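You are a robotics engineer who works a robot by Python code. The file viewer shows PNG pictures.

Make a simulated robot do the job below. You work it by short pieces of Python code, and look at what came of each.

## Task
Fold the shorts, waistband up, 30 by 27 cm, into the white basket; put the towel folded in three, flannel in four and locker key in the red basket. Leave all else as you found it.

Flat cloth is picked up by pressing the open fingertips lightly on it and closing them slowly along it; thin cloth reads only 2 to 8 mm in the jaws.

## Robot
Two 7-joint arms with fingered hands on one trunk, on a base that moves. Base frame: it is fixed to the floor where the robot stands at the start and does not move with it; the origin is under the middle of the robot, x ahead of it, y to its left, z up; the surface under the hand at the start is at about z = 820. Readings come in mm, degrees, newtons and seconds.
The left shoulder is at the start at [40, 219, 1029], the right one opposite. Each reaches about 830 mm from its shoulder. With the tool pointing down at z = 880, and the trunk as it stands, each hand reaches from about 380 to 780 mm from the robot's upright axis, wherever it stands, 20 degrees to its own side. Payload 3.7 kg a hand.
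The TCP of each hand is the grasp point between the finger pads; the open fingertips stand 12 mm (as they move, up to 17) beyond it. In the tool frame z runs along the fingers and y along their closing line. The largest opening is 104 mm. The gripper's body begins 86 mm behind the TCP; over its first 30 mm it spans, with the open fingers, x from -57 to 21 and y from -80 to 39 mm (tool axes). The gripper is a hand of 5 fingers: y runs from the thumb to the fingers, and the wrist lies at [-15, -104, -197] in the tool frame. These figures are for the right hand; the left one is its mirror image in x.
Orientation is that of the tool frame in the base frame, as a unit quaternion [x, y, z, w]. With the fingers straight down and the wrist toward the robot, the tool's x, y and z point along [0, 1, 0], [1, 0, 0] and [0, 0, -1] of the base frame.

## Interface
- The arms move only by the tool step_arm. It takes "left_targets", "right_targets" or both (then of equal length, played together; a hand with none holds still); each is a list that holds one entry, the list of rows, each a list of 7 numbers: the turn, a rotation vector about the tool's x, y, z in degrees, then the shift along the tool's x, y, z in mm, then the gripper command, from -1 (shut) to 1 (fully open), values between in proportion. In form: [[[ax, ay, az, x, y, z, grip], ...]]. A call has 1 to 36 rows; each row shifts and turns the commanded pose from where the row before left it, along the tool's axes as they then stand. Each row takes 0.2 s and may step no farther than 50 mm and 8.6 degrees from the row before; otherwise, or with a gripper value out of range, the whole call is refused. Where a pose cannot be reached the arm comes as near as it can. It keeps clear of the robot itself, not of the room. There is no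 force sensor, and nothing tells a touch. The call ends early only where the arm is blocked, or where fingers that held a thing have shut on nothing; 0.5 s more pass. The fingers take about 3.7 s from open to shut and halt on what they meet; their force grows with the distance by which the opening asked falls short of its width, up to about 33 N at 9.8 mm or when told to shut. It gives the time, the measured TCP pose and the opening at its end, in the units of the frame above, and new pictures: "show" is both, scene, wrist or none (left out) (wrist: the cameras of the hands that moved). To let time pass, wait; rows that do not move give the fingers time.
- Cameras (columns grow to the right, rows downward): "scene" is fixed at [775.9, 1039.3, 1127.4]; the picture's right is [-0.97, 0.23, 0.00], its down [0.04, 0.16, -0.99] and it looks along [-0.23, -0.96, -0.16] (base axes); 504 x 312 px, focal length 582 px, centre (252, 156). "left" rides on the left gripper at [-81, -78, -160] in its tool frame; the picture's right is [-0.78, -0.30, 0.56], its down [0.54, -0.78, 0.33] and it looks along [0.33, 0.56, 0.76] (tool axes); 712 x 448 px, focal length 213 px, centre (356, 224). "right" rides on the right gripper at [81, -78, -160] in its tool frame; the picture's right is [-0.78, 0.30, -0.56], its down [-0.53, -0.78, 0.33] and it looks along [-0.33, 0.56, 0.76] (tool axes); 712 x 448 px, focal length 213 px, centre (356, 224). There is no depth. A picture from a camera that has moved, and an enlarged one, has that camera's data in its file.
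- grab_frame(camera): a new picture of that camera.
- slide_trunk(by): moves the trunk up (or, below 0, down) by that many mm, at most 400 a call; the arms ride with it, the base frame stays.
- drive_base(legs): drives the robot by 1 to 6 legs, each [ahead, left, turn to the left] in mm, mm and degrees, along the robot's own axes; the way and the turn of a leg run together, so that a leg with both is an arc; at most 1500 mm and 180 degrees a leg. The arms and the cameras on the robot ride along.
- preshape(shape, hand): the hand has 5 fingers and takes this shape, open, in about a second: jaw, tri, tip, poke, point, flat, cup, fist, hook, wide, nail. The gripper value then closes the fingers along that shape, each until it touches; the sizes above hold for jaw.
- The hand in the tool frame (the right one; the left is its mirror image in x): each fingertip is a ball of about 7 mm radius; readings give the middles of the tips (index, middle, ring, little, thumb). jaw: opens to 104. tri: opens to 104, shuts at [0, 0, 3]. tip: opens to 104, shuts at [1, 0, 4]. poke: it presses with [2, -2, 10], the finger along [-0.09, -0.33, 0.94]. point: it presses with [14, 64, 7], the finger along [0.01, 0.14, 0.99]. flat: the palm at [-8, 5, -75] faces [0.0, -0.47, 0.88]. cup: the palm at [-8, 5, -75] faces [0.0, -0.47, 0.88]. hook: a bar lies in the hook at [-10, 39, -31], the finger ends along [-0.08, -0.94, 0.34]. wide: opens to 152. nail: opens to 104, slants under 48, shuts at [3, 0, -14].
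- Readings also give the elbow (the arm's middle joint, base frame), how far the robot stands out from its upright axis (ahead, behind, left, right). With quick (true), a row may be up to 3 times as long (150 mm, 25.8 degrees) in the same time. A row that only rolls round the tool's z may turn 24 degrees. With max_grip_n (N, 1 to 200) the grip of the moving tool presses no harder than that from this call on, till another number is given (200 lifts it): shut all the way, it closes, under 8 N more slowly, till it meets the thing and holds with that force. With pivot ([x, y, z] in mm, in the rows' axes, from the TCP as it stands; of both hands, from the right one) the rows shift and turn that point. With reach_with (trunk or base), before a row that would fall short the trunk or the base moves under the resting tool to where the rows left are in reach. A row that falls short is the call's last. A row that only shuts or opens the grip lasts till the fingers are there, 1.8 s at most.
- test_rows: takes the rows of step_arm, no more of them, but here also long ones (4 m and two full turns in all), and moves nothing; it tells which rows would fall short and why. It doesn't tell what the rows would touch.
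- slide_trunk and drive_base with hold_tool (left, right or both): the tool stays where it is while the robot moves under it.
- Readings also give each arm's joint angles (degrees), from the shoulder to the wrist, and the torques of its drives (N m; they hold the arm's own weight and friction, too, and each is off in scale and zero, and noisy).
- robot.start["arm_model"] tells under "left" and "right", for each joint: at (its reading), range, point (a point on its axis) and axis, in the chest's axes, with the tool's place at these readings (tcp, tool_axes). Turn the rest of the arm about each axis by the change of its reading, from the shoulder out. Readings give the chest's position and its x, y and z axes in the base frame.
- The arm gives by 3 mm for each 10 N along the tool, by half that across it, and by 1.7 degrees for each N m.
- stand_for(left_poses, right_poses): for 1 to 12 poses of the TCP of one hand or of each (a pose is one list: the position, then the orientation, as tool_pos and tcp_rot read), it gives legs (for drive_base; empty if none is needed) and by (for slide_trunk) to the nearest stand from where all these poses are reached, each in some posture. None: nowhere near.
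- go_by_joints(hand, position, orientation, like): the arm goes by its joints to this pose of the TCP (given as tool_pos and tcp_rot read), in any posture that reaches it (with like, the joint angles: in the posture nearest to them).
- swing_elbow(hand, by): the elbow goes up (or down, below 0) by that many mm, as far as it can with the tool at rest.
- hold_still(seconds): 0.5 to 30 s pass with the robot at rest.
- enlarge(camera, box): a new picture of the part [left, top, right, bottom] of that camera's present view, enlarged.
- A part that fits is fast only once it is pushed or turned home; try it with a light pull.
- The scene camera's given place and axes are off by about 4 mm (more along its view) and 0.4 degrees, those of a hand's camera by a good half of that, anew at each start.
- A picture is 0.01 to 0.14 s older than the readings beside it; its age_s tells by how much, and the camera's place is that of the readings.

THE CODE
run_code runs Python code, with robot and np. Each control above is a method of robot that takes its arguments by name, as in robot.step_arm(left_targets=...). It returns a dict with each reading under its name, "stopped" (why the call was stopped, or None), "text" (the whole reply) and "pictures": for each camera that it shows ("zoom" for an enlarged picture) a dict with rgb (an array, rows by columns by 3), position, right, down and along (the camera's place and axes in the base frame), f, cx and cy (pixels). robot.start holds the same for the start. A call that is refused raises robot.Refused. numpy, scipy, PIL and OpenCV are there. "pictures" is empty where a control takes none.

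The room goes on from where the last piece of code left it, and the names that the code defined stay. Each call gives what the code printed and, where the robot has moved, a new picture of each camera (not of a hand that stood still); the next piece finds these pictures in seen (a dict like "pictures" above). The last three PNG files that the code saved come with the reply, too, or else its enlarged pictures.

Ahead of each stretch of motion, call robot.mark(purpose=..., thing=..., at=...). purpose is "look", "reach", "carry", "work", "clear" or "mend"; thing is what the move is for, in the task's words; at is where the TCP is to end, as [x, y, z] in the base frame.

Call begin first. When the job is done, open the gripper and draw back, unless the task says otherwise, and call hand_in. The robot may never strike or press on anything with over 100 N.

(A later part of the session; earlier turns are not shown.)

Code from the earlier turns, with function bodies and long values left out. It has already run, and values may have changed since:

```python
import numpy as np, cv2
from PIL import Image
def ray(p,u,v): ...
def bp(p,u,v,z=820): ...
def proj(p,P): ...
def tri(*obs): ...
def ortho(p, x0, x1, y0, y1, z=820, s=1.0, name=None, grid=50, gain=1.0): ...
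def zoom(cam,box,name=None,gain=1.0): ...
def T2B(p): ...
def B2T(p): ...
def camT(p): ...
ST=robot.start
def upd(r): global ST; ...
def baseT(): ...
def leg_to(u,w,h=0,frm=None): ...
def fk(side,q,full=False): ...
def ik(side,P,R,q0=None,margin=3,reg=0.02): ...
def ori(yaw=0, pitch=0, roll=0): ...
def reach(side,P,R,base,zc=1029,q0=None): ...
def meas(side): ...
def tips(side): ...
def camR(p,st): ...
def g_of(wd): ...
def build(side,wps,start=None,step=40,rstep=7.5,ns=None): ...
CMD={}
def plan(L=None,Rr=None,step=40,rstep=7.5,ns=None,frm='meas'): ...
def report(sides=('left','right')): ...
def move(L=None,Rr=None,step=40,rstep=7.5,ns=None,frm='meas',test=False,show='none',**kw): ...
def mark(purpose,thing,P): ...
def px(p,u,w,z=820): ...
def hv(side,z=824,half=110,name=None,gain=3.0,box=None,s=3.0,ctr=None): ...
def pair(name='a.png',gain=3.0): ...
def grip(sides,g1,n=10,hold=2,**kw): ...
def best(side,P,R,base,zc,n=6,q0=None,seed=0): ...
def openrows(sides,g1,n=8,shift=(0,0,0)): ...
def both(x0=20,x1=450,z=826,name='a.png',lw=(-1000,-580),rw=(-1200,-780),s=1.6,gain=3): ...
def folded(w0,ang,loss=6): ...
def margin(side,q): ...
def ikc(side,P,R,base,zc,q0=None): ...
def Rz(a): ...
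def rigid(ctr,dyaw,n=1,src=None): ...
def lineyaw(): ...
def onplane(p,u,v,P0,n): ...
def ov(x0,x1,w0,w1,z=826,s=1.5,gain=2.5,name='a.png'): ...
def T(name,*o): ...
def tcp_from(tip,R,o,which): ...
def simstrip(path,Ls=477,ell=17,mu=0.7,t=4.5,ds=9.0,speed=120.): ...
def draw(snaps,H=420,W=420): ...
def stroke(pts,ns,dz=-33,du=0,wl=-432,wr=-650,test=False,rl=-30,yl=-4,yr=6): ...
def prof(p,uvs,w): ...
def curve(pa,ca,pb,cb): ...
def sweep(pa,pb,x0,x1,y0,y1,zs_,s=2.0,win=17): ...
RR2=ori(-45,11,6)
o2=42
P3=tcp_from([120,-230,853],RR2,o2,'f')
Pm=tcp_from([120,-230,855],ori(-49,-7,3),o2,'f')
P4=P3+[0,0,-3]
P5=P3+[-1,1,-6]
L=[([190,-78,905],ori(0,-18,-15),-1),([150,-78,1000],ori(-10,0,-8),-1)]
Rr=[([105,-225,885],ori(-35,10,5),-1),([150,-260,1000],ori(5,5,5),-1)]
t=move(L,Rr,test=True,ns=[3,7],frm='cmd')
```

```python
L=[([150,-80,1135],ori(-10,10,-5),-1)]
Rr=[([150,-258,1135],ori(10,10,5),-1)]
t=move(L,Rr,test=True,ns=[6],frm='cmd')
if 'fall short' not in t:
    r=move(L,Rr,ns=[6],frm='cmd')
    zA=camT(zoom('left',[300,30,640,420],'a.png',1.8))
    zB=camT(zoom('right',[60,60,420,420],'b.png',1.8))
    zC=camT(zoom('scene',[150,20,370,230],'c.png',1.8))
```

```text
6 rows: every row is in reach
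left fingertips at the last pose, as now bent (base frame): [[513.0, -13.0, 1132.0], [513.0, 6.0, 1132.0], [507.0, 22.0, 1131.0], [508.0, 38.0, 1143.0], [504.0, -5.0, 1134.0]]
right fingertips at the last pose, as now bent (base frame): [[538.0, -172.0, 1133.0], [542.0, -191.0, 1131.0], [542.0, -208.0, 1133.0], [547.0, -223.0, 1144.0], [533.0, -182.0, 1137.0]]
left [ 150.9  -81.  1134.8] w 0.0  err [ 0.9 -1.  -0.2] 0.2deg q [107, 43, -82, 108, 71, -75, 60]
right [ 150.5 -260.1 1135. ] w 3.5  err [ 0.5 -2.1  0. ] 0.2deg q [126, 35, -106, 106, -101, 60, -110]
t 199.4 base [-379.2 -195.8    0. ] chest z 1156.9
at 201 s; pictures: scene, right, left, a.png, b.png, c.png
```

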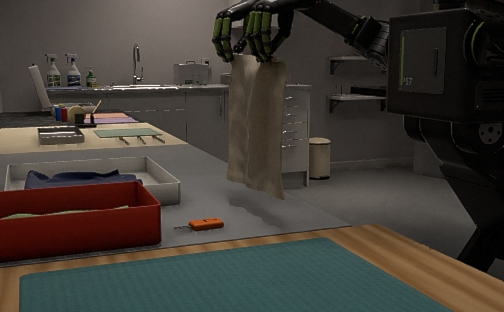

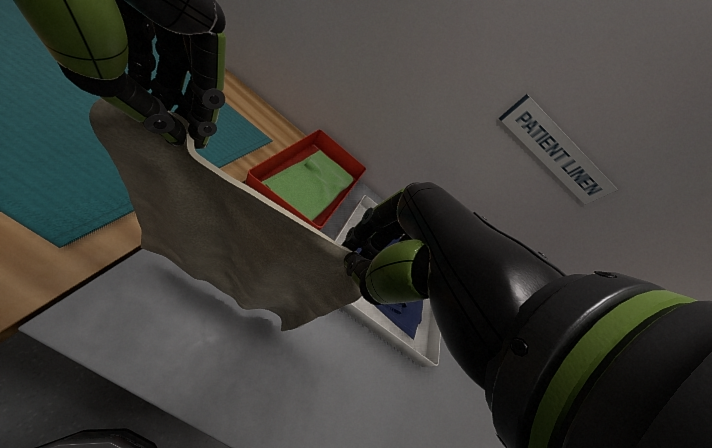

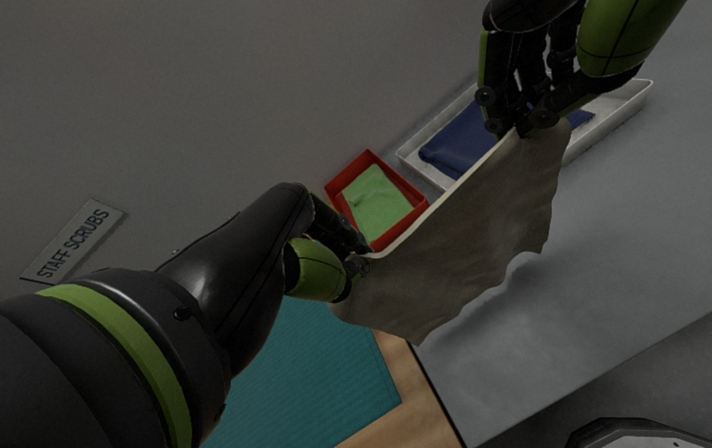

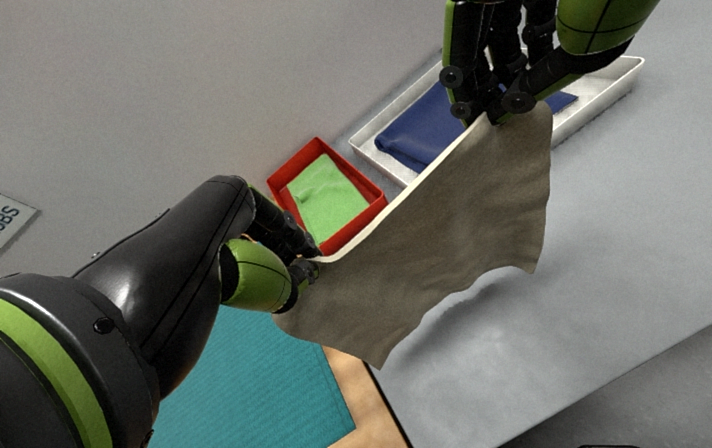

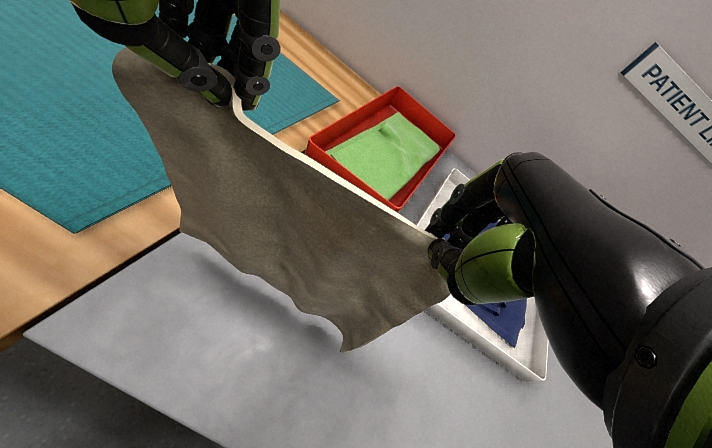

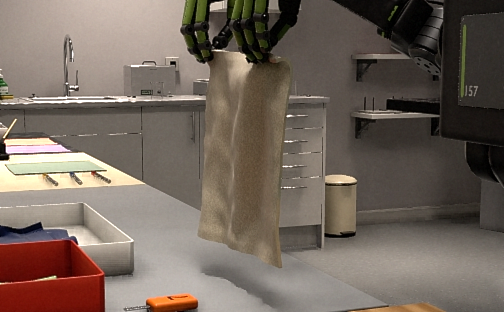

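```python
zA=camT(zoom('left',[300,30,640,420])); zB=camT(zoom('right',[60,60,420,420])); zC=camT(zoom('scene',[150,20,370,230]))
Image.fromarray(np.clip(np.hstack([zA['rgb'],zB['rgb'],np.pad(zC['rgb'],((0,136),(0,0),(0,0)))])*1.8,0,255).astype(np.uint8)).save('a.png')
z1_=zoom('scene',[215,30,305,90],'b.png',2.2)
a=zoom('right',[70,70,230,180]); b=zoom('left',[480,70,600,170])
Image.fromarray(np.clip(np.hstack([a['rgb'],b['rgb']])*2.2,0,255).astype(np.uint8)).save('c.png')
```

```text
at 204 s; pictures: a.png, b.png, c.png
```

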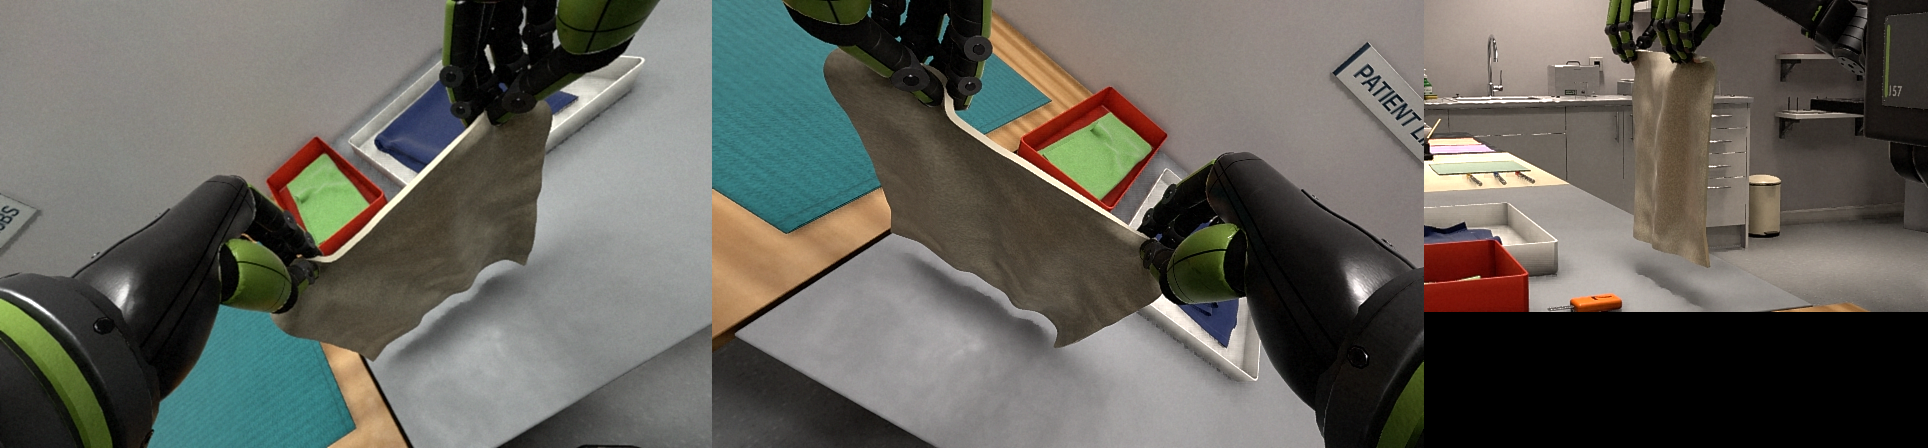

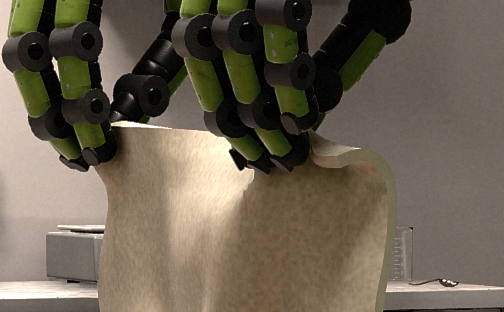

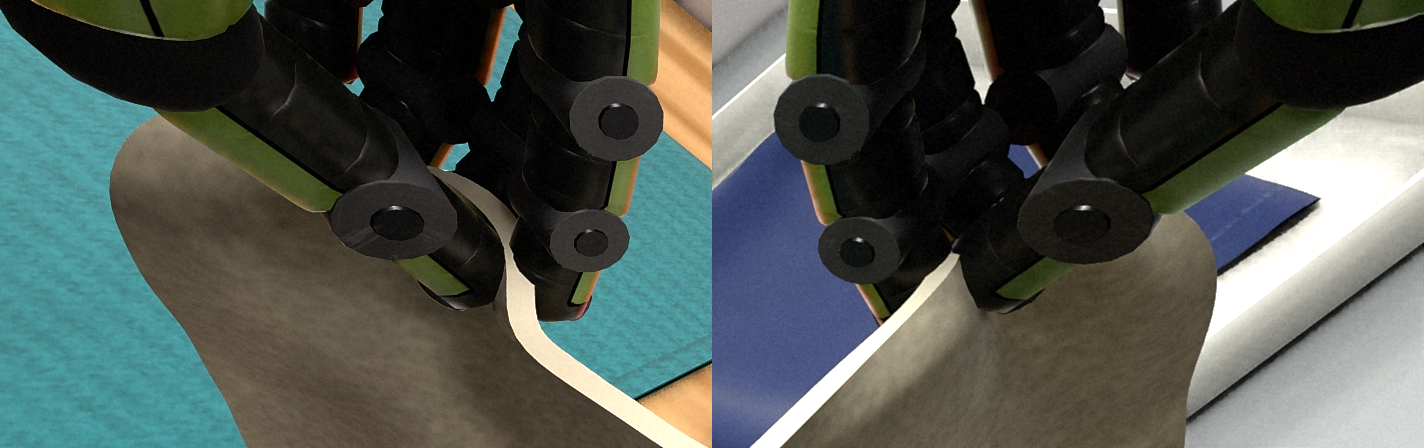

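```python
T('BL',(zA,376,360),(zB,180,232),(zC,285,267)); T('BR',(zA,526,266),(zB,345,348),(zC,211,237))
T('BL rs',(zB,180,232),(zC,285,267)); T('BR rs',(zB,345,348),(zC,211,237))
T('BL ls',(zA,376,360),(zC,285,267)); T('BR ls',(zA,526,266),(zC,211,237))
```

```text
BL [136.6 -32.1 875.1] [1.7, 0.6, 1.2]
BR [ 137.9 -284.   861.3] [3.7, 5.5, 7.3]
BL rs [136.1 -31.3 875. ] [0.4, 0.4]
BR rs [ 138.  -286.7  861.7] [6.1, 6.1]
BL ls [136.7 -32.6 874.9] [1.4, 1.4]
BR ls [ 140.9 -282.1  862.8] [4.9, 4.9]
at 204 s; pictures: none, as the robot has not moved
```

```python
def fs(pts,ns,dz=-6,wl=-105,wr=-283):
    L=[([u,wl,z+dz],ori(-10,p,-5),-1) for u,z,p in pts]; Rr=[([u,wr,z],ori(10,p,5),-1) for u,z,p in pts]
    t=move(L,Rr,test=True,ns=ns,frm='cmd')
    if 'fall short' not in t: return move(L,Rr,ns=ns,frm='cmd')
mark('work','flannel',[100,-283,848])
r=fs([(78,1108,10),(82,1090,10),(122,1070,10),(198,967,10)],[6,2,4,8])
zs=camT(zoom('scene',[170,130,330,230],'c.png',1.8))
ov(0,300,-380,0,z=825,s=1.7,gain=1.8)
```

```text
20 rows: every row is in reach
left fingertips at the last pose, as now bent (base frame): [[564.0, -32.0, 958.0], [563.0, -12.0, 958.0], [558.0, 3.0, 958.0], [559.0, 19.0, 969.0], [554.0, -24.0, 961.0]]
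right fingertips at the last pose, as now bent (base frame): [[589.0, -190.0, 965.0], [592.0, -209.0, 963.0], [592.0, -226.0, 965.0], [598.0, -241.0, 976.0], [583.0, -199.0, 969.0]]
left [ 197.7 -106.4  960.7] w 0.0  err [-0.3 -1.4 -0.3] 0.2deg q [90, 38, -94, 103, 48, -59, 69]
right [ 198.4 -285.2  966.3] w 3.0  err [ 0.4 -2.2 -0.7] 0.2deg q [107, 36, -116, 103, -128, 47, -99]
t 208.5 base [-379.2 -195.8    0. ] chest z 1158.3
at 209 s; pictures: scene, right, left, c.png, a.png
```

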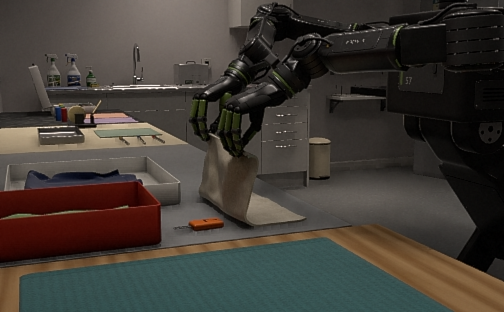

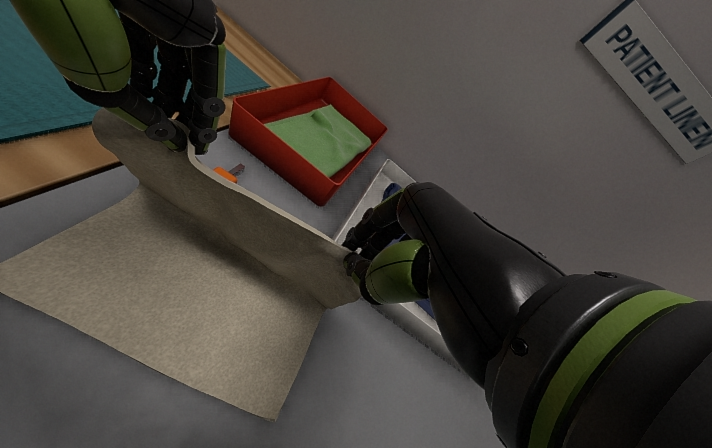

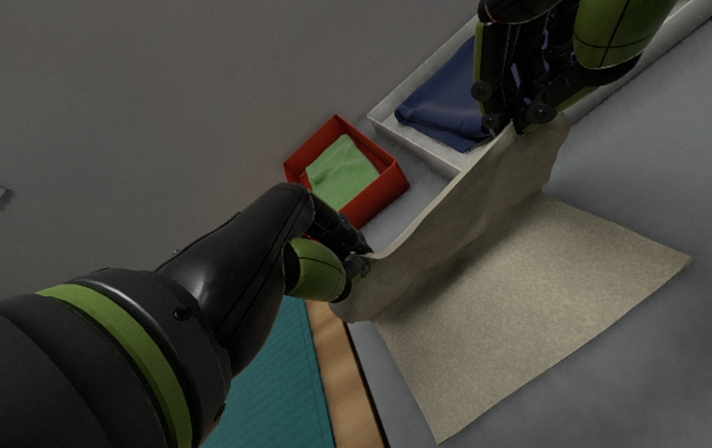

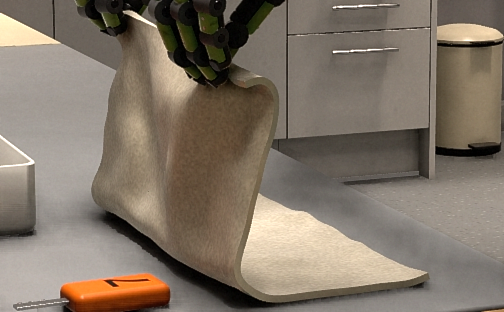

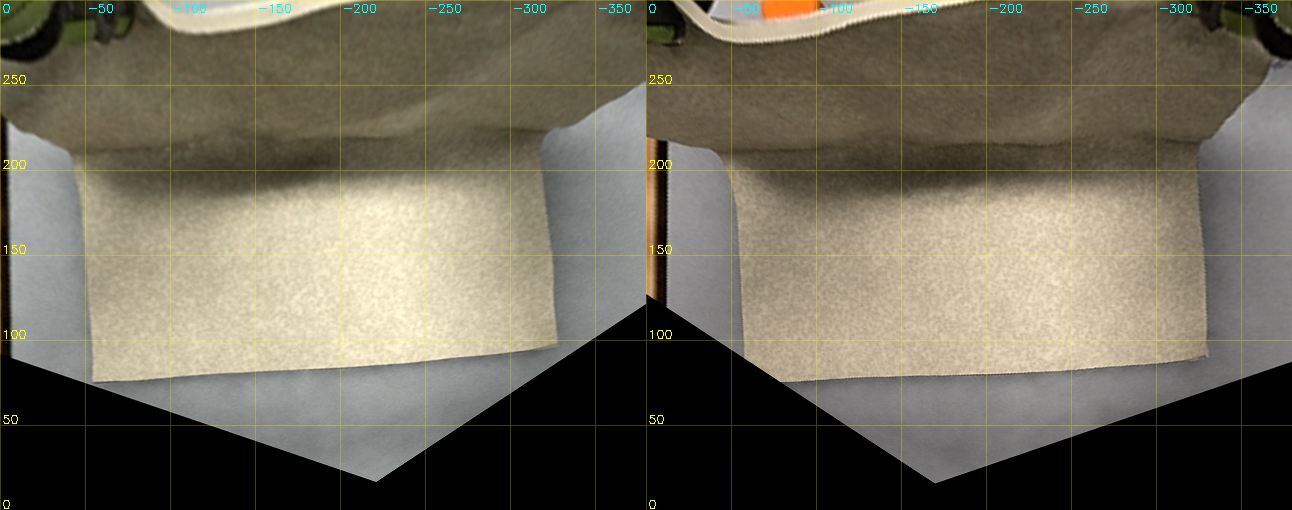

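```python
L=[([176,-104,922],ori(-10,12,-5),-1),([134,-104,876],ori(-8,16,-5),-1),([103,-104,846],ori(-7,20,-4),-1)]
Rr=[([184,-283,927],ori(10,12,5),-1),([143,-283,879],ori(11,16,5),-1),([110,-283,846],ori(12,20,4),-1)]
t=move(L,Rr,test=True,ns=[3,5,5],frm='cmd')
if 'fall short' not in t:
    r=move(L,Rr,ns=[3,5,5],frm='cmd')
    zs=camT(zoom('scene',[190,150,330,237],'c.png',1.8))
    ov(0,300,-380,0,z=829,s=1.7,gain=1.8)
```

```text
13 rows: right hand would fall short: row 10, 11, 12, 13 (row 10: joint 5 at its end (1 is at the shoulder); short by 6.0 mm and 1.0 degrees; another posture of the arm reaches the last pose; with reach_with the robot looks for a place from which the rows are in reach)
left fingertips at the last pose, as now bent (base frame): [[470.0, -43.0, 844.0], [469.0, -24.0, 844.0], [463.0, -8.0, 843.0], [460.0, 7.0, 855.0], [460.0, -35.0, 845.0]]
right fingertips at the last pose, as now bent (base frame): [[502.0, -202.0, 846.0], [506.0, -220.0, 844.0], [506.0, -238.0, 845.0], [510.0, -253.0, 856.0], [495.0, -211.0, 848.0]]
at 209 s; pictures: scene
```

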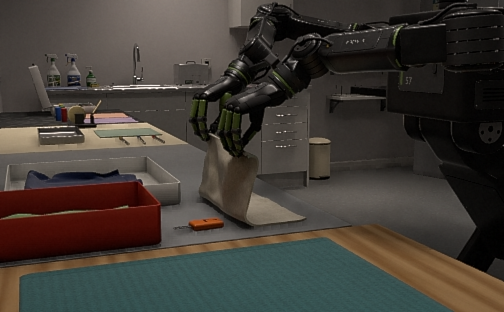

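```python
L=[([176,-104,922],ori(-10,10,-5),-1),([134,-104,876],ori(-8,10,-5),-1),([103,-104,846],ori(-7,10,-4),-1)]
Rr=[([184,-283,927],ori(10,9,5),-1),([143,-283,879],ori(11,7,5),-1),([110,-283,846],ori(12,5,4),-1)]
t=move(L,Rr,test=True,ns=[3,5,5],frm='cmd')
if 'fall short' not in t:
    r=move(L,Rr,ns=[3,5,5],frm='cmd')
    zs=camT(zoom('scene',[190,150,330,237],'c.png',1.8))
    ov(0,300,-380,0,z=829,s=1.7,gain=1.8)
```

```text
13 rows: every row is in reach
left fingertips at the last pose, as now bent (base frame): [[470.0, -43.0, 843.0], [468.0, -23.0, 843.0], [462.0, -8.0, 843.0], [462.0, 7.0, 855.0], [460.0, -35.0, 845.0]]
right fingertips at the last pose, as now bent (base frame): [[501.0, -202.0, 843.0], [505.0, -221.0, 842.0], [506.0, -238.0, 844.0], [513.0, -252.0, 855.0], [496.0, -211.0, 848.0]]
left [ 102.5 -105.3  845.7] w 0.0  err [-0.5 -1.3 -0.3] 0.2deg q [74, 41, -100, 118, 22, -67, 90]
right [ 110.4 -285.3  845.8] w 3.0  err [ 0.4 -2.3 -0.2] 0.3deg q [94, 38, -120, 115, -148, 52, -84]
t 211.7 base [-379.2 -195.8    0. ] chest z 1158.0
at 212 s; pictures: scene, right, left, c.png, a.png
```

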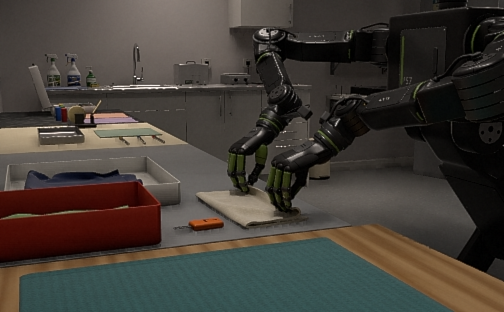

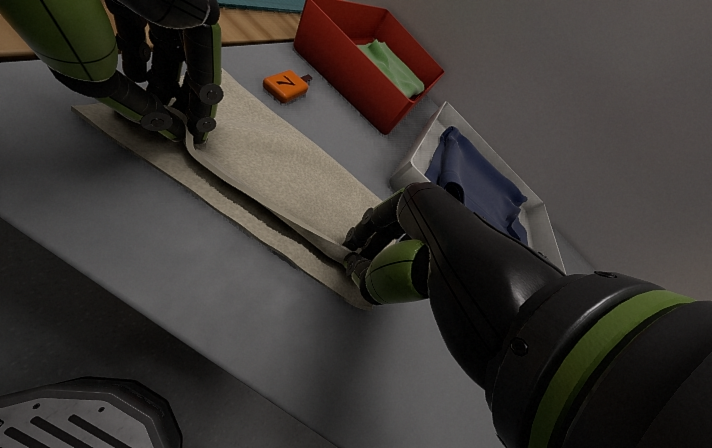

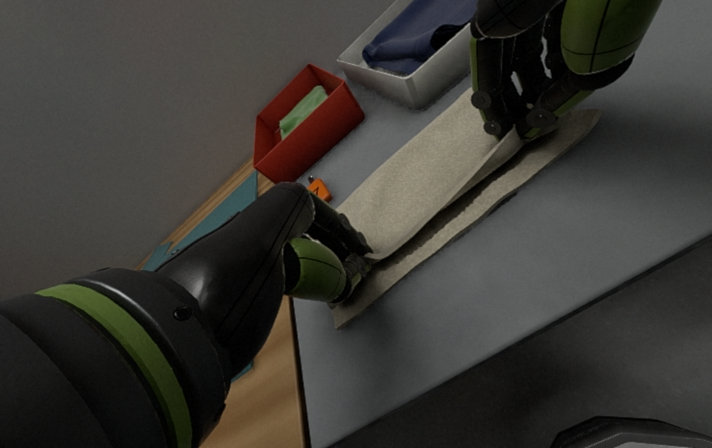

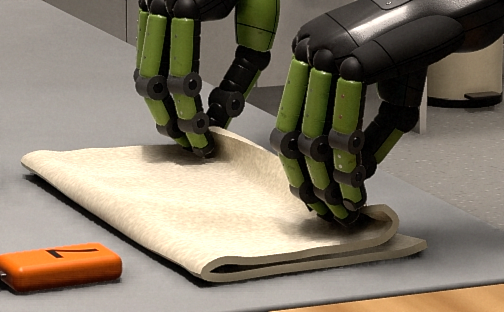

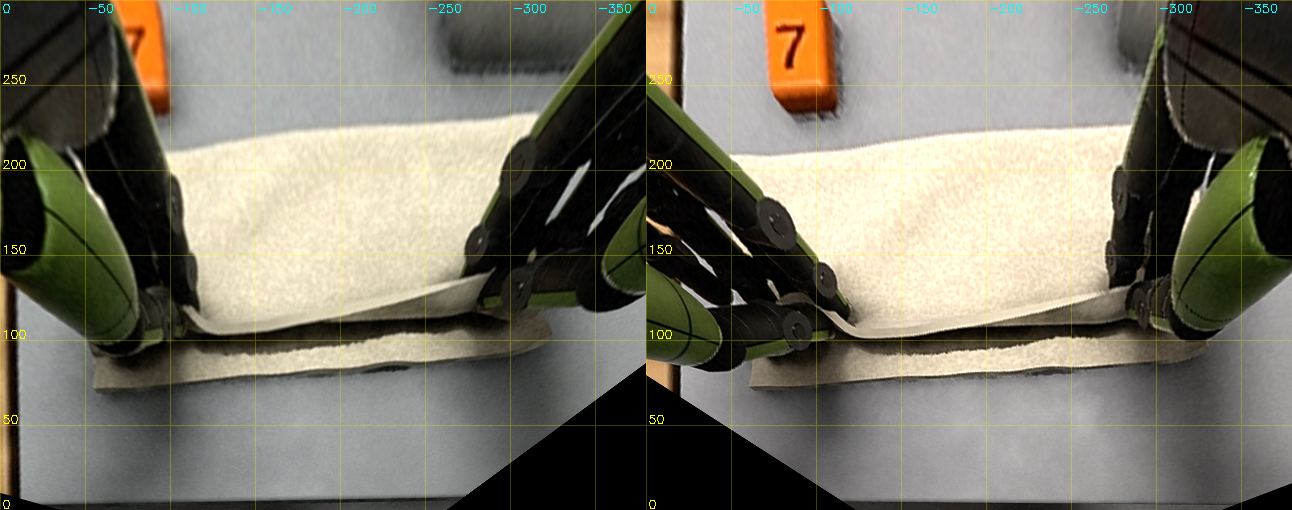

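```python
g=g_of(36); RL=CMD['left'][1]; RR=CMD['right'][1]
L=[([97,-104,849],RL,g),([94,-104,851],RL,g),([92,-102,895],RL,g)]
Rr=[([104,-283,849],RR,g),([101,-283,851],RR,g),([100,-290,895],RR,g)]
mark('clear','flannel',Rr[-1][0])
r=move(L,Rr,ns=[6,2,3],frm='cmd')
zs=camT(zoom('scene',[190,150,330,237],'c.png',1.8))
ov(0,300,-380,0,z=829,s=1.7,gain=1.8)
```

```text
left [  91.4 -103.4  895.3] w 35.5  err [-0.6 -1.4  0.3] 0.2deg q [79, 43, -96, 125, 28, -72, 87]
right [ 100.4 -292.4  894.4] w 35.0  err [ 0.4 -2.4 -0.6] 0.4deg q [101, 41, -119, 120, -141, 54, -88]
t 214.3 base [-379.2 -195.8    0. ] chest z 1158.1
at 214 s; pictures: scene, right, left, c.png, a.png
```

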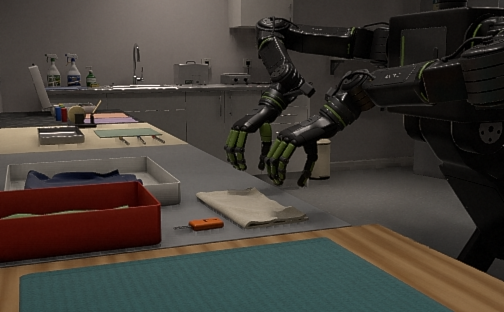

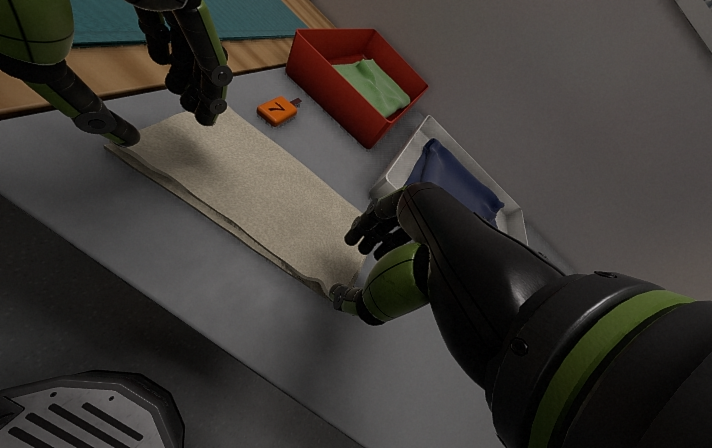

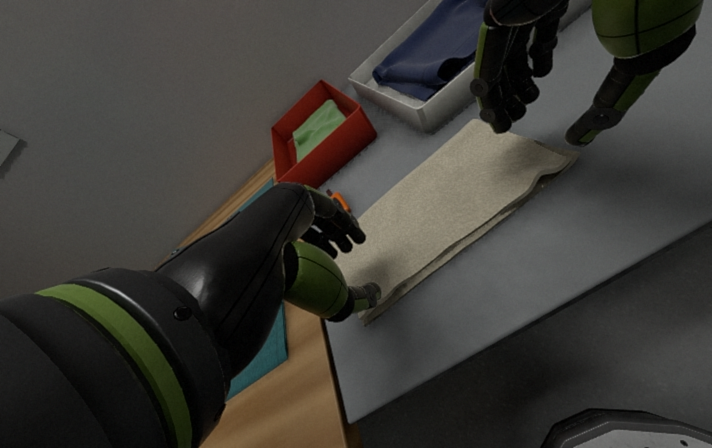

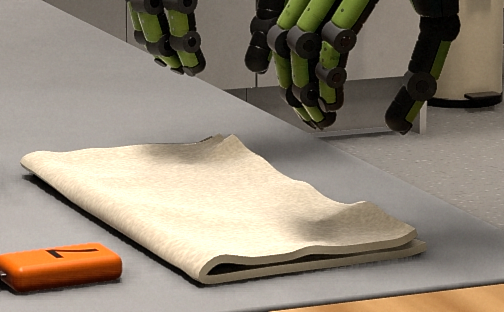

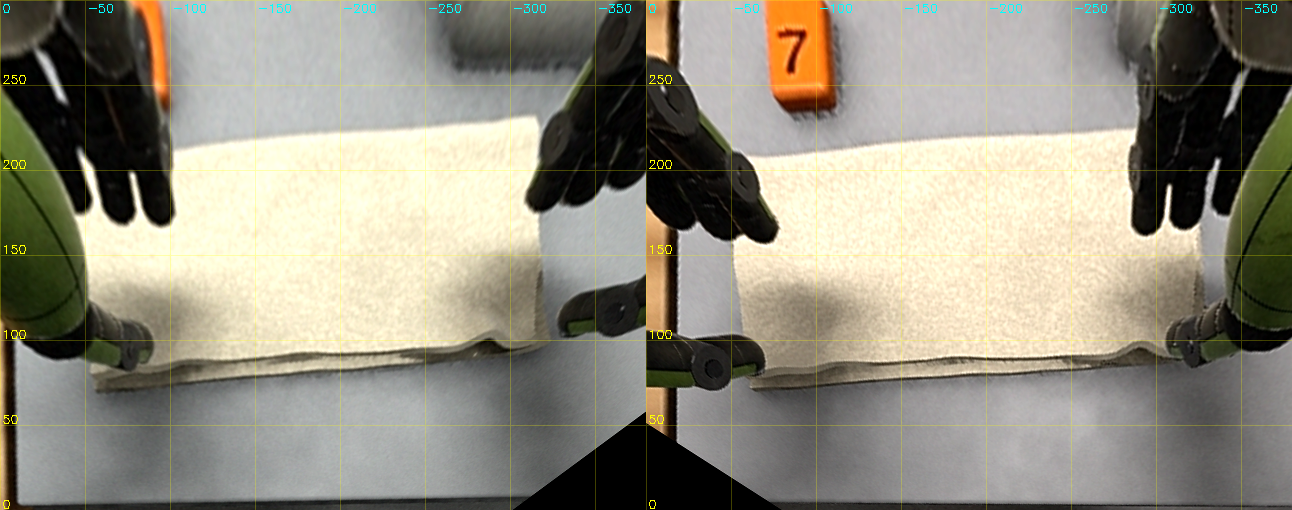

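```python
g=g_of(62); RL=ori(-85.5)
L=[([120,-140,905],ori(-50,5,-2),g),([149,-184,868],RL,g)]
Rr=[([105,-400,970],ori(5,3,2),g_of(48)),([110,-480,1010],ori(0,0),g_of(48))]
t=move(L,Rr,test=True,ns=[6,6],frm='cmd')
if 'fall short' not in t:
    mark('reach','flannel',[149,-184,836])
    r=move(L,Rr,ns=[6,6],frm='cmd')
    p=camT(zoom('left',[230,60,712,448])); im=ortho(p,30,280,-350,-20,z=829,s=2.6,grid=20,gain=1.8)
    for t_ in tips('left'): cv2.circle(im,(int((-20-t_[1])*2.6),int((280-t_[0])*2.6)),18,(255,0,0),1)
    Image.fromarray(im).save('a.png')
```

```text
12 rows: every row is in reach
left fingertips at the last pose, as now bent (base frame): [[517.0, -134.0, 864.0], [534.0, -131.0, 864.0], [550.0, -128.0, 868.0], [566.0, -127.0, 880.0], [513.0, -83.0, 865.0]]
right fingertips at the last pose, as now bent (base frame): [[544.0, -399.0, 1006.0], [546.0, -416.0, 1005.0], [549.0, -432.0, 1009.0], [552.0, -446.0, 1021.0], [494.0, -412.0, 1006.0]]
left [ 148.8 -186.7  868.4] w 61.5  err [-0.2 -2.7  0.4] 0.2deg q [83, 23, -95, 74, 112, -51, -45]
right [ 111.2 -482.3 1008.8] w 47.2  err [ 1.2 -2.3 -1.2] 0.4deg q [124, 66, -121, 116, -108, 61, -125]
t 217.7 base [-3.792e+02 -1.958e+02 -1.000e-01] chest z 1158.3
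at 218 s; pictures: scene, right, left, a.png
```

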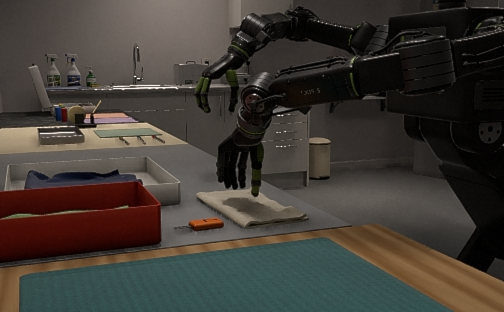

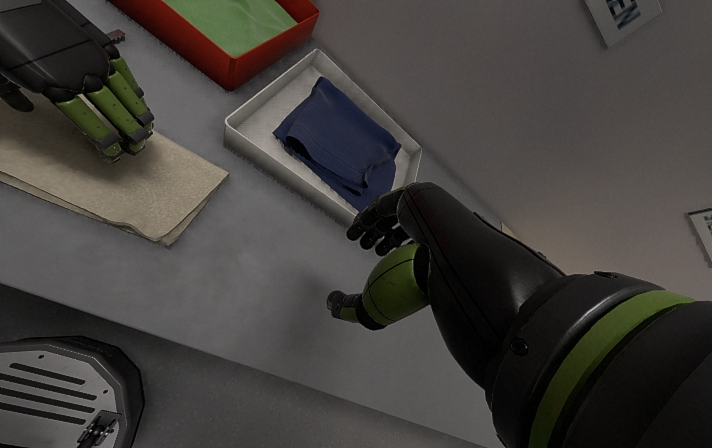

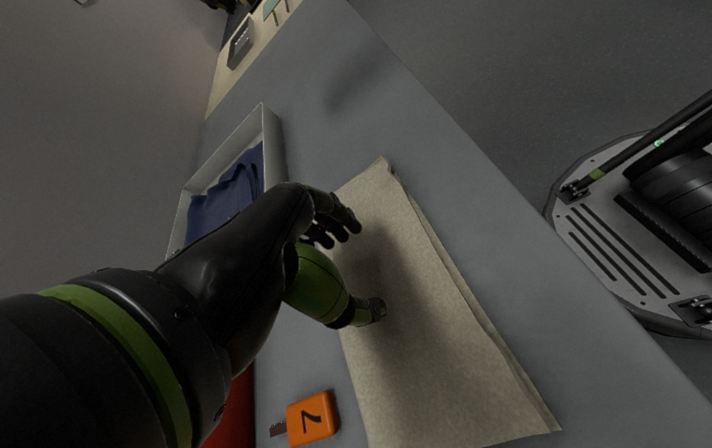

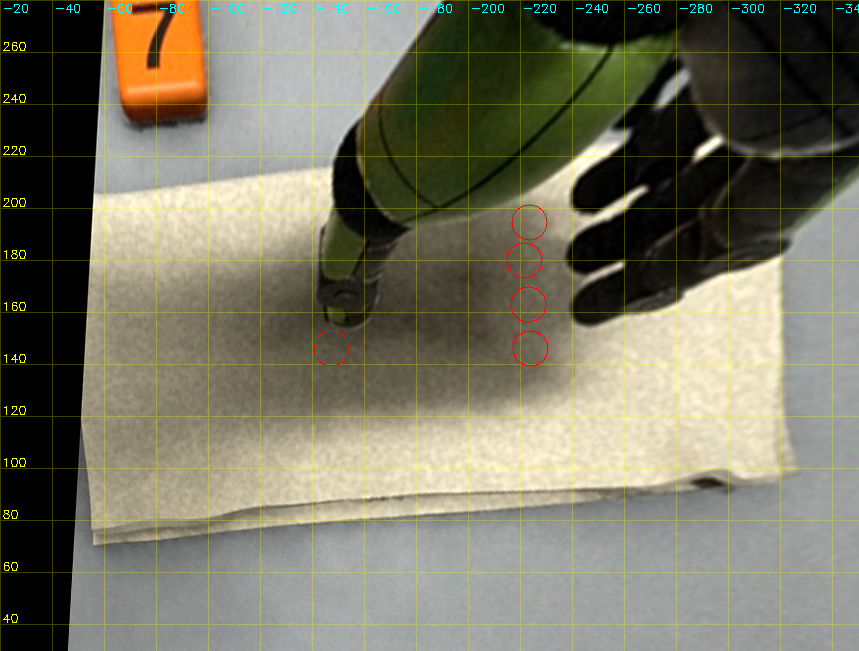

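```python
PL=np.array([148,-184,835.5])
r=move([(PL+[0,0,12],RL,g),(PL,RL,g)],ns=[2,3],frm='cmd')
dz=meas('left')[0][2]-PL[2]
if dz<2.0: r=move([(PL+[0,0,dz-4],RL,g)],ns=[1],frm='cmd')
mark('work','flannel',[148,-184,1000])
r=grip(('left',),-1,n=5,hold=1)
if ST['left_gripper_width']>6:
    r=move([(PL+[0,0,30],RL,-1),(PL+[0,0,190],RL,-1)],ns=[3,8],frm='cmd')
z=zoom('right',[0,0,260,260],'a.png',2.0)
zs=camT(zoom('scene',[170,90,350,230],'c.png',1.8))
```

```text
left [ 148.3 -186.7  839. ] w 61.8  err [ 0.3 -2.7  3.5] 0.3deg q [79, 22, -95, 72, 110, -49, -48]
t 219.2 base [-379.2 -195.8    0. ] chest z 1158.1
left [ 148.6 -187.   839. ] w 11.5  err [ 0.6 -3.   3.5] 0.4deg q [79, 22, -95, 72, 110, -49, -47]
t 221.3 base [-379.2 -195.8    0. ] chest z 1158.1
left tq [11.29, 0.99, 4.19, 1.32, 0.0, 0.0, -0.07] tips [[-11.5, 14.2, 4.4], [10.9, 11.2, 3.8], [27.7, 8.6, -0.1], [42.4, 9.3, -11.1], [-7.2, -3.8, -0.9]]
left [ 148.7 -186.4 1026. ] w 4.8  err [ 0.7 -2.4  0.5] 0.3deg q [98, 24, -90, 75, 118, -64, -38]
t 224.3 base [-379.2 -195.8    0. ] chest z 1158.2
at 225 s; pictures: scene, left, a.png, c.png
```

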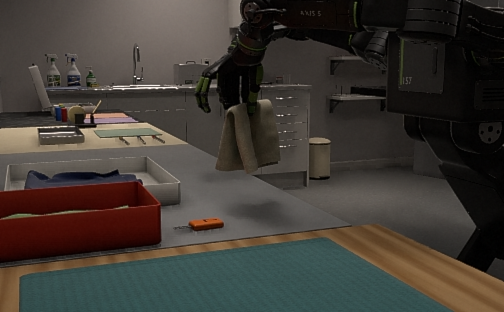

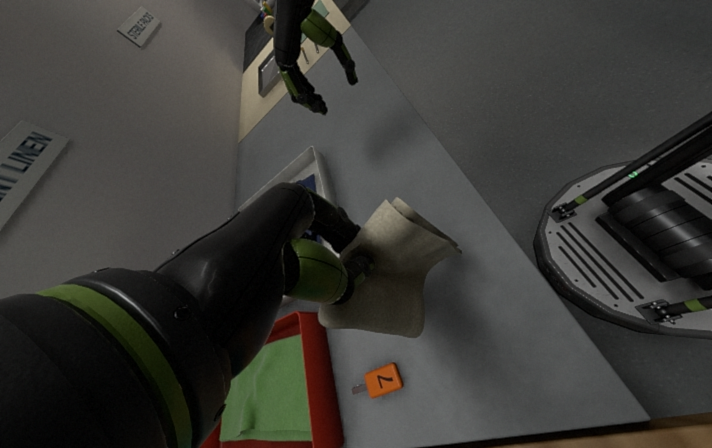

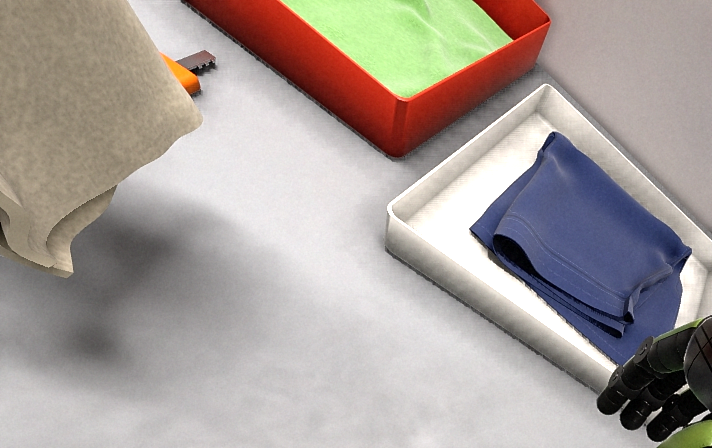

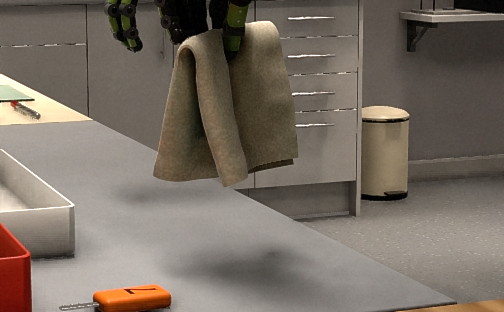

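```python
mark('carry','flannel',[505,-118,862])
r=upd(robot.drive_base(legs=[leg_to(-228,-300,-15)])); CMD.clear(); report()
L=[([270,-200,1020],ori(-30),-1),([280,-116,1000],ori(0),-1)]
t=move(L,None,test=True,ns=[10,5])
if 'fall short' not in t:
    r=move(L,None,ns=[10,5])
    zs=camT(zoom('scene',[90,70,290,240],'c.png',1.8))
    zl=camT(zoom('left',[260,60,620,420],'a.png',1.9))
```

```text
left [ 283.9 -432.9 1025.5] w 4.5  q [98, 24, -90, 76, 118, -64, -38]
right [ 168.6 -707.4 1008.7] w 47.2  q [125, 66, -122, 117, -107, 60, -124]
t 227.6 base [-223.8 -298.1  -15.2] chest z 1157.8
15 rows: every row is in reach
left fingertips at the last pose, as now bent (base frame): [[655.0, -27.0, 994.0], [647.0, -10.0, 995.0], [638.0, 6.0, 999.0], [638.0, 22.0, 1011.0], [637.0, -28.0, 999.0]]
left [ 280.1 -113.9 1000. ] w 3.0  err [0.1 2.1 0. ] 0.4deg q [115, 74, -109, 128, 63, -77, 72]
t 231.6 base [-223.9 -298.   -15.2] chest z 1158.4
at 233 s; pictures: scene, right, left, c.png, a.png
```

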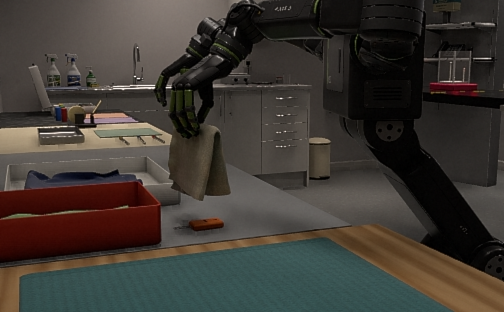

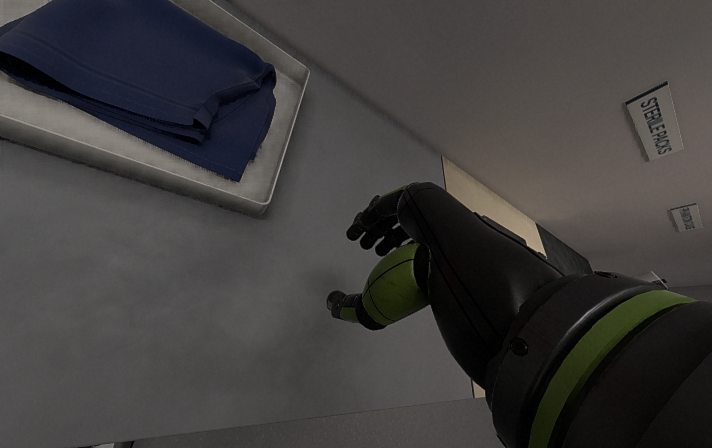

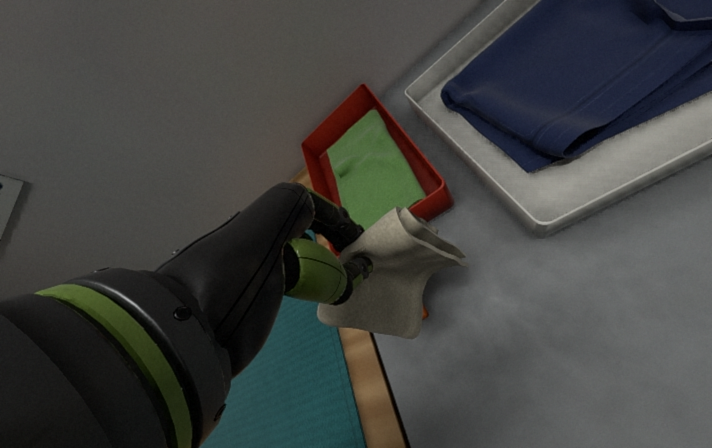

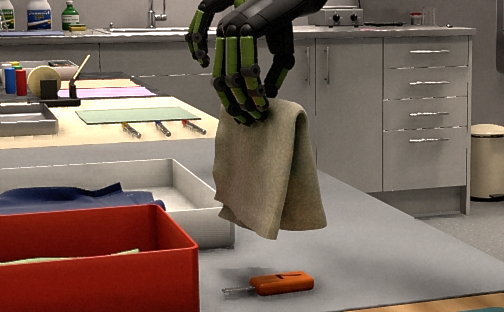

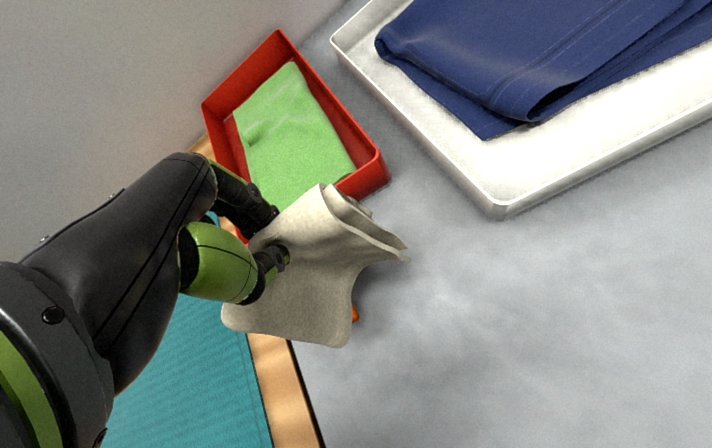

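```python
ql=camT(seen['left']); print('rim',np.round(bp(ql,445,183,889)),np.round(bp(ql,363,84,889)),np.round(bp(ql,302,145,889)))
prof(zs,[(276,240),(326,226)],-60); prof(zs,[(218,213)],-180)
wl=-119
L=[([300,wl,962],ori(0,0),-1),([380,wl,952],ori(0,-8),-1),([428,wl,916],ori(0,-18),-1)]
t=move(L,None,test=True,ns=[3,6,5],frm='cmd')
if 'fall short' not in t:
    r=move(L,None,ns=[3,6,5],frm='cmd')
    zs=camT(zoom('scene',[40,100,240,250],'c.png',1.8))
    zl=camT(zoom('left',[260,100,620,448],'b.png',1.9))
    a=ortho(zl,300,600,-270,40,z=895,s=2,gain=1.9,name='a.png',grid=25)
```

```text
rim [ 372. -221.  889.] [ 714. -214.  889.] [703. -12. 889.]
(276, 240) [278. -60. 879.]
(326, 226) [226. -60. 888.]
(218, 213) [ 307. -180.  883.]
14 rows: every row is in reach
left fingertips at the last pose, as now bent (base frame): [[799.0, -12.0, 907.0], [794.0, 6.0, 907.0], [785.0, 23.0, 915.0], [789.0, 39.0, 925.0], [783.0, -8.0, 917.0]]
left [ 427.7 -118.4  915.6] w 2.2  err [-0.3  0.6 -0.4] 0.4deg q [99, 48, -110, 73, 87, -64, 42]
t 235.9 base [-223.9 -298.   -15.2] chest z 1158.2
at 236 s; pictures: scene, left, c.png, b.png, a.png
```

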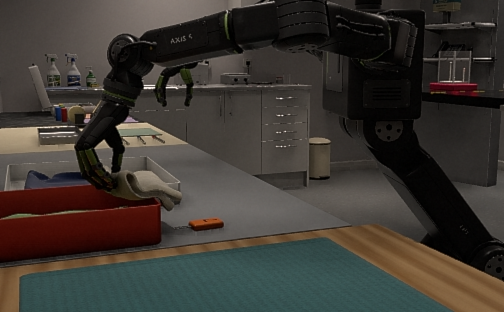

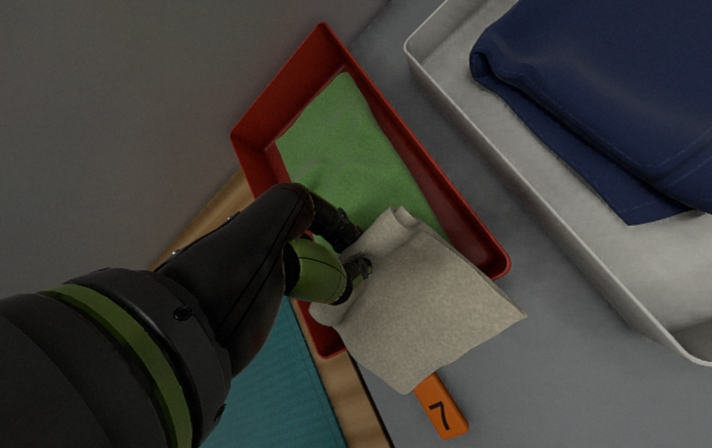

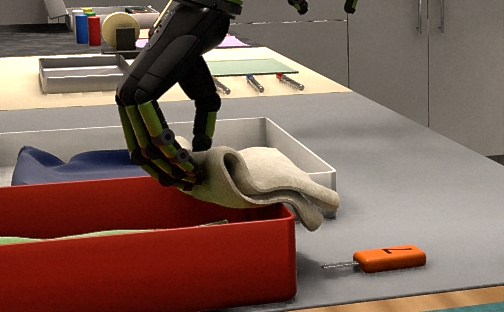

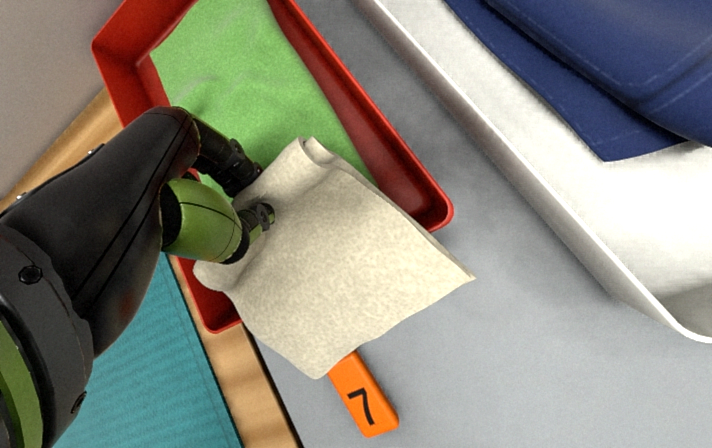

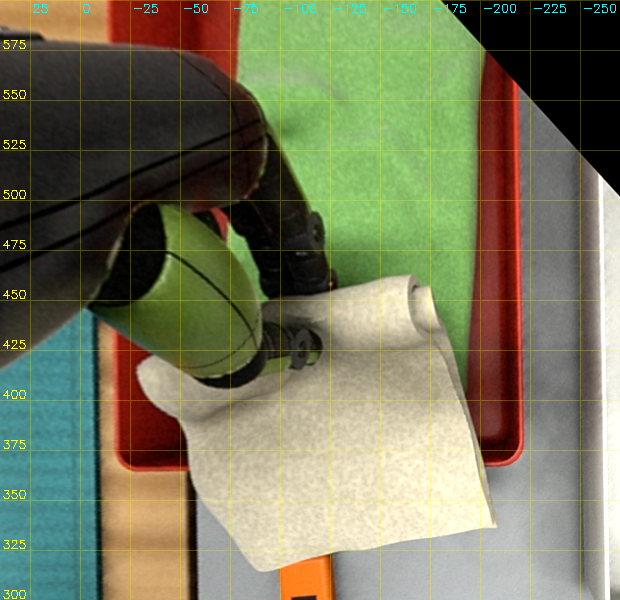

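```python
L=[([492,-112,896],ori(-5,-14),-1),([512,-110,863],ori(-6,-11),-1)]
t=move(L,None,test=True,ns=[6,4],frm='cmd')
if 'fall short' not in t:
    r=move(L,None,ns=[6,4],frm='cmd')
    zs=camT(zoom('scene',[0,100,200,250],'c.png',1.8))
    zl=camT(zoom('left',[260,100,620,448],'b.png',1.9))
    a=ortho(zl,330,630,-270,40,z=850,s=2,gain=1.9,name='a.png',grid=25)
```

```text
10 rows: every row is in reach
left fingertips at the last pose, as now bent (base frame): [[881.0, 9.0, 855.0], [878.0, 26.0, 856.0], [869.0, 43.0, 862.0], [873.0, 59.0, 874.0], [864.0, 13.0, 863.0]]
left [ 511.8 -108.4  862.5] w 2.0  err [-0.2  1.6 -0.5] 0.0deg q [88, 37, -106, 44, 92, -52, 20]
t 238.3 base [-223.9 -298.   -15.2] chest z 1158.6
at 238 s; pictures: scene, left, c.png, b.png, a.png
```

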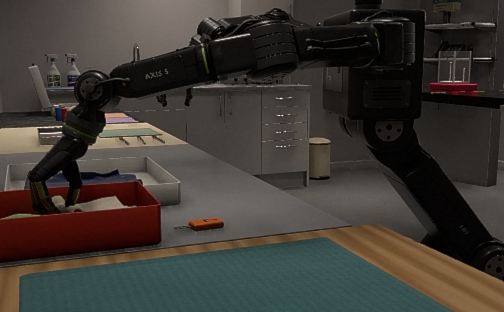

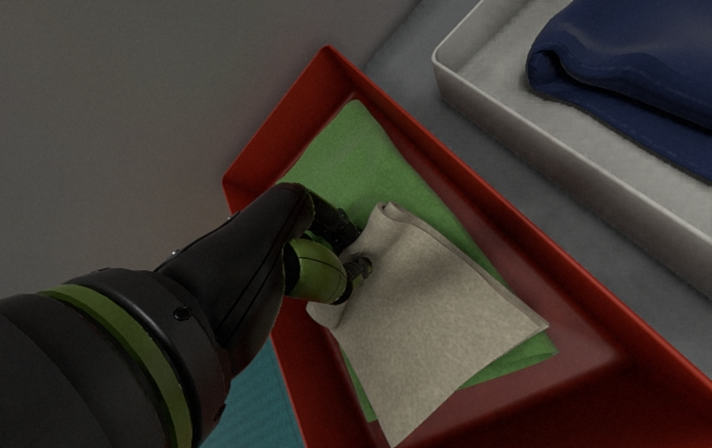

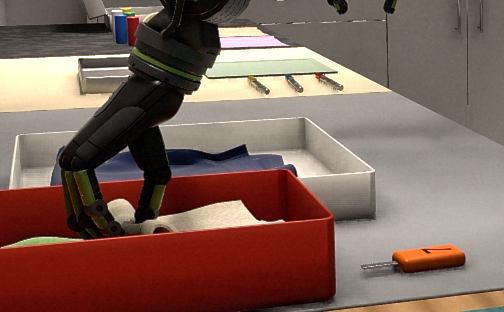

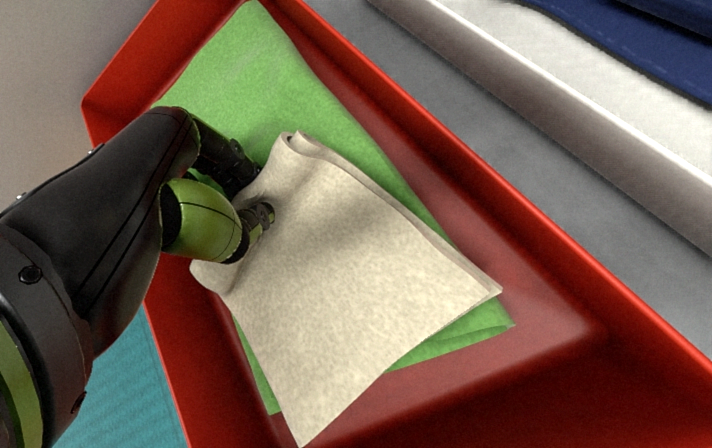

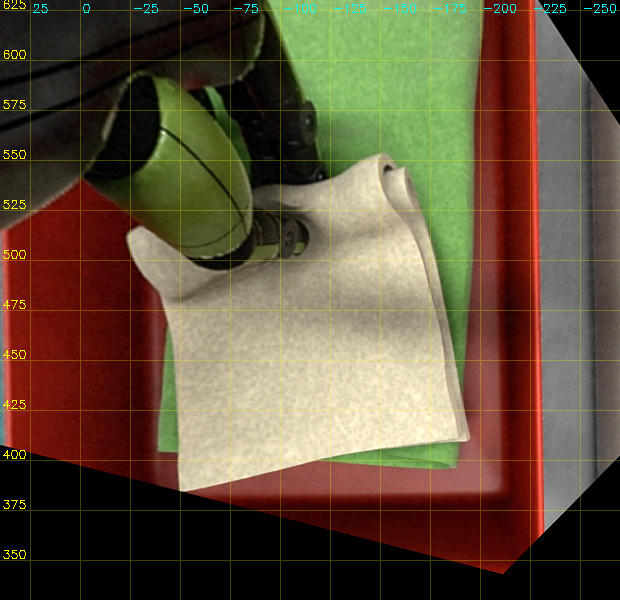

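```python
g=g_of(50); RL=ori(-12,-6)
L=[([530,-113,862],RL,-1),([530,-113,864],RL,g),([530,-113,867],RL,g),([520,-113,925],ori(-8,-2),g)]
t=move(L,None,test=True,ns=[3,7,2,4],frm='cmd')
if 'fall short' not in t:
    r=move(L[:1],None,ns=[3],frm='cmd')
    mark('clear','flannel',L[-1][0])
    r=move(L[1:],None,ns=[7,2,4],frm='cmd')
    zs=camT(zoom('scene',[0,100,200,250],'c.png',1.8))
    zl=camT(zoom('left',[260,100,620,448],'b.png',1.9))
    a=ortho(zl,330,630,-270,40,z=850,s=2,gain=1.9,name='a.png',grid=25)
```

```text
16 rows: every row is in reach
left fingertips at the last pose, as now bent (base frame): [[890.0, 7.0, 920.0], [887.0, 24.0, 919.0], [879.0, 41.0, 925.0], [881.0, 57.0, 937.0], [873.0, 12.0, 924.0]]
left [ 530.7 -111.5  862.6] w 1.0  err [0.7 1.5 0.6] 0.3deg q [86, 37, -103, 42, 93, -46, 11]
t 239.4 base [-223.9 -298.   -15.2] chest z 1158.6
left [ 520.4 -111.4  925.2] w 50.0  err [0.4 1.6 0.2] 0.3deg q [96, 44, -108, 58, 85, -47, 28]
t 243.7 base [-223.9 -298.   -15.2] chest z 1159.2
at 244 s; pictures: scene, left, c.png, b.png, a.png
```

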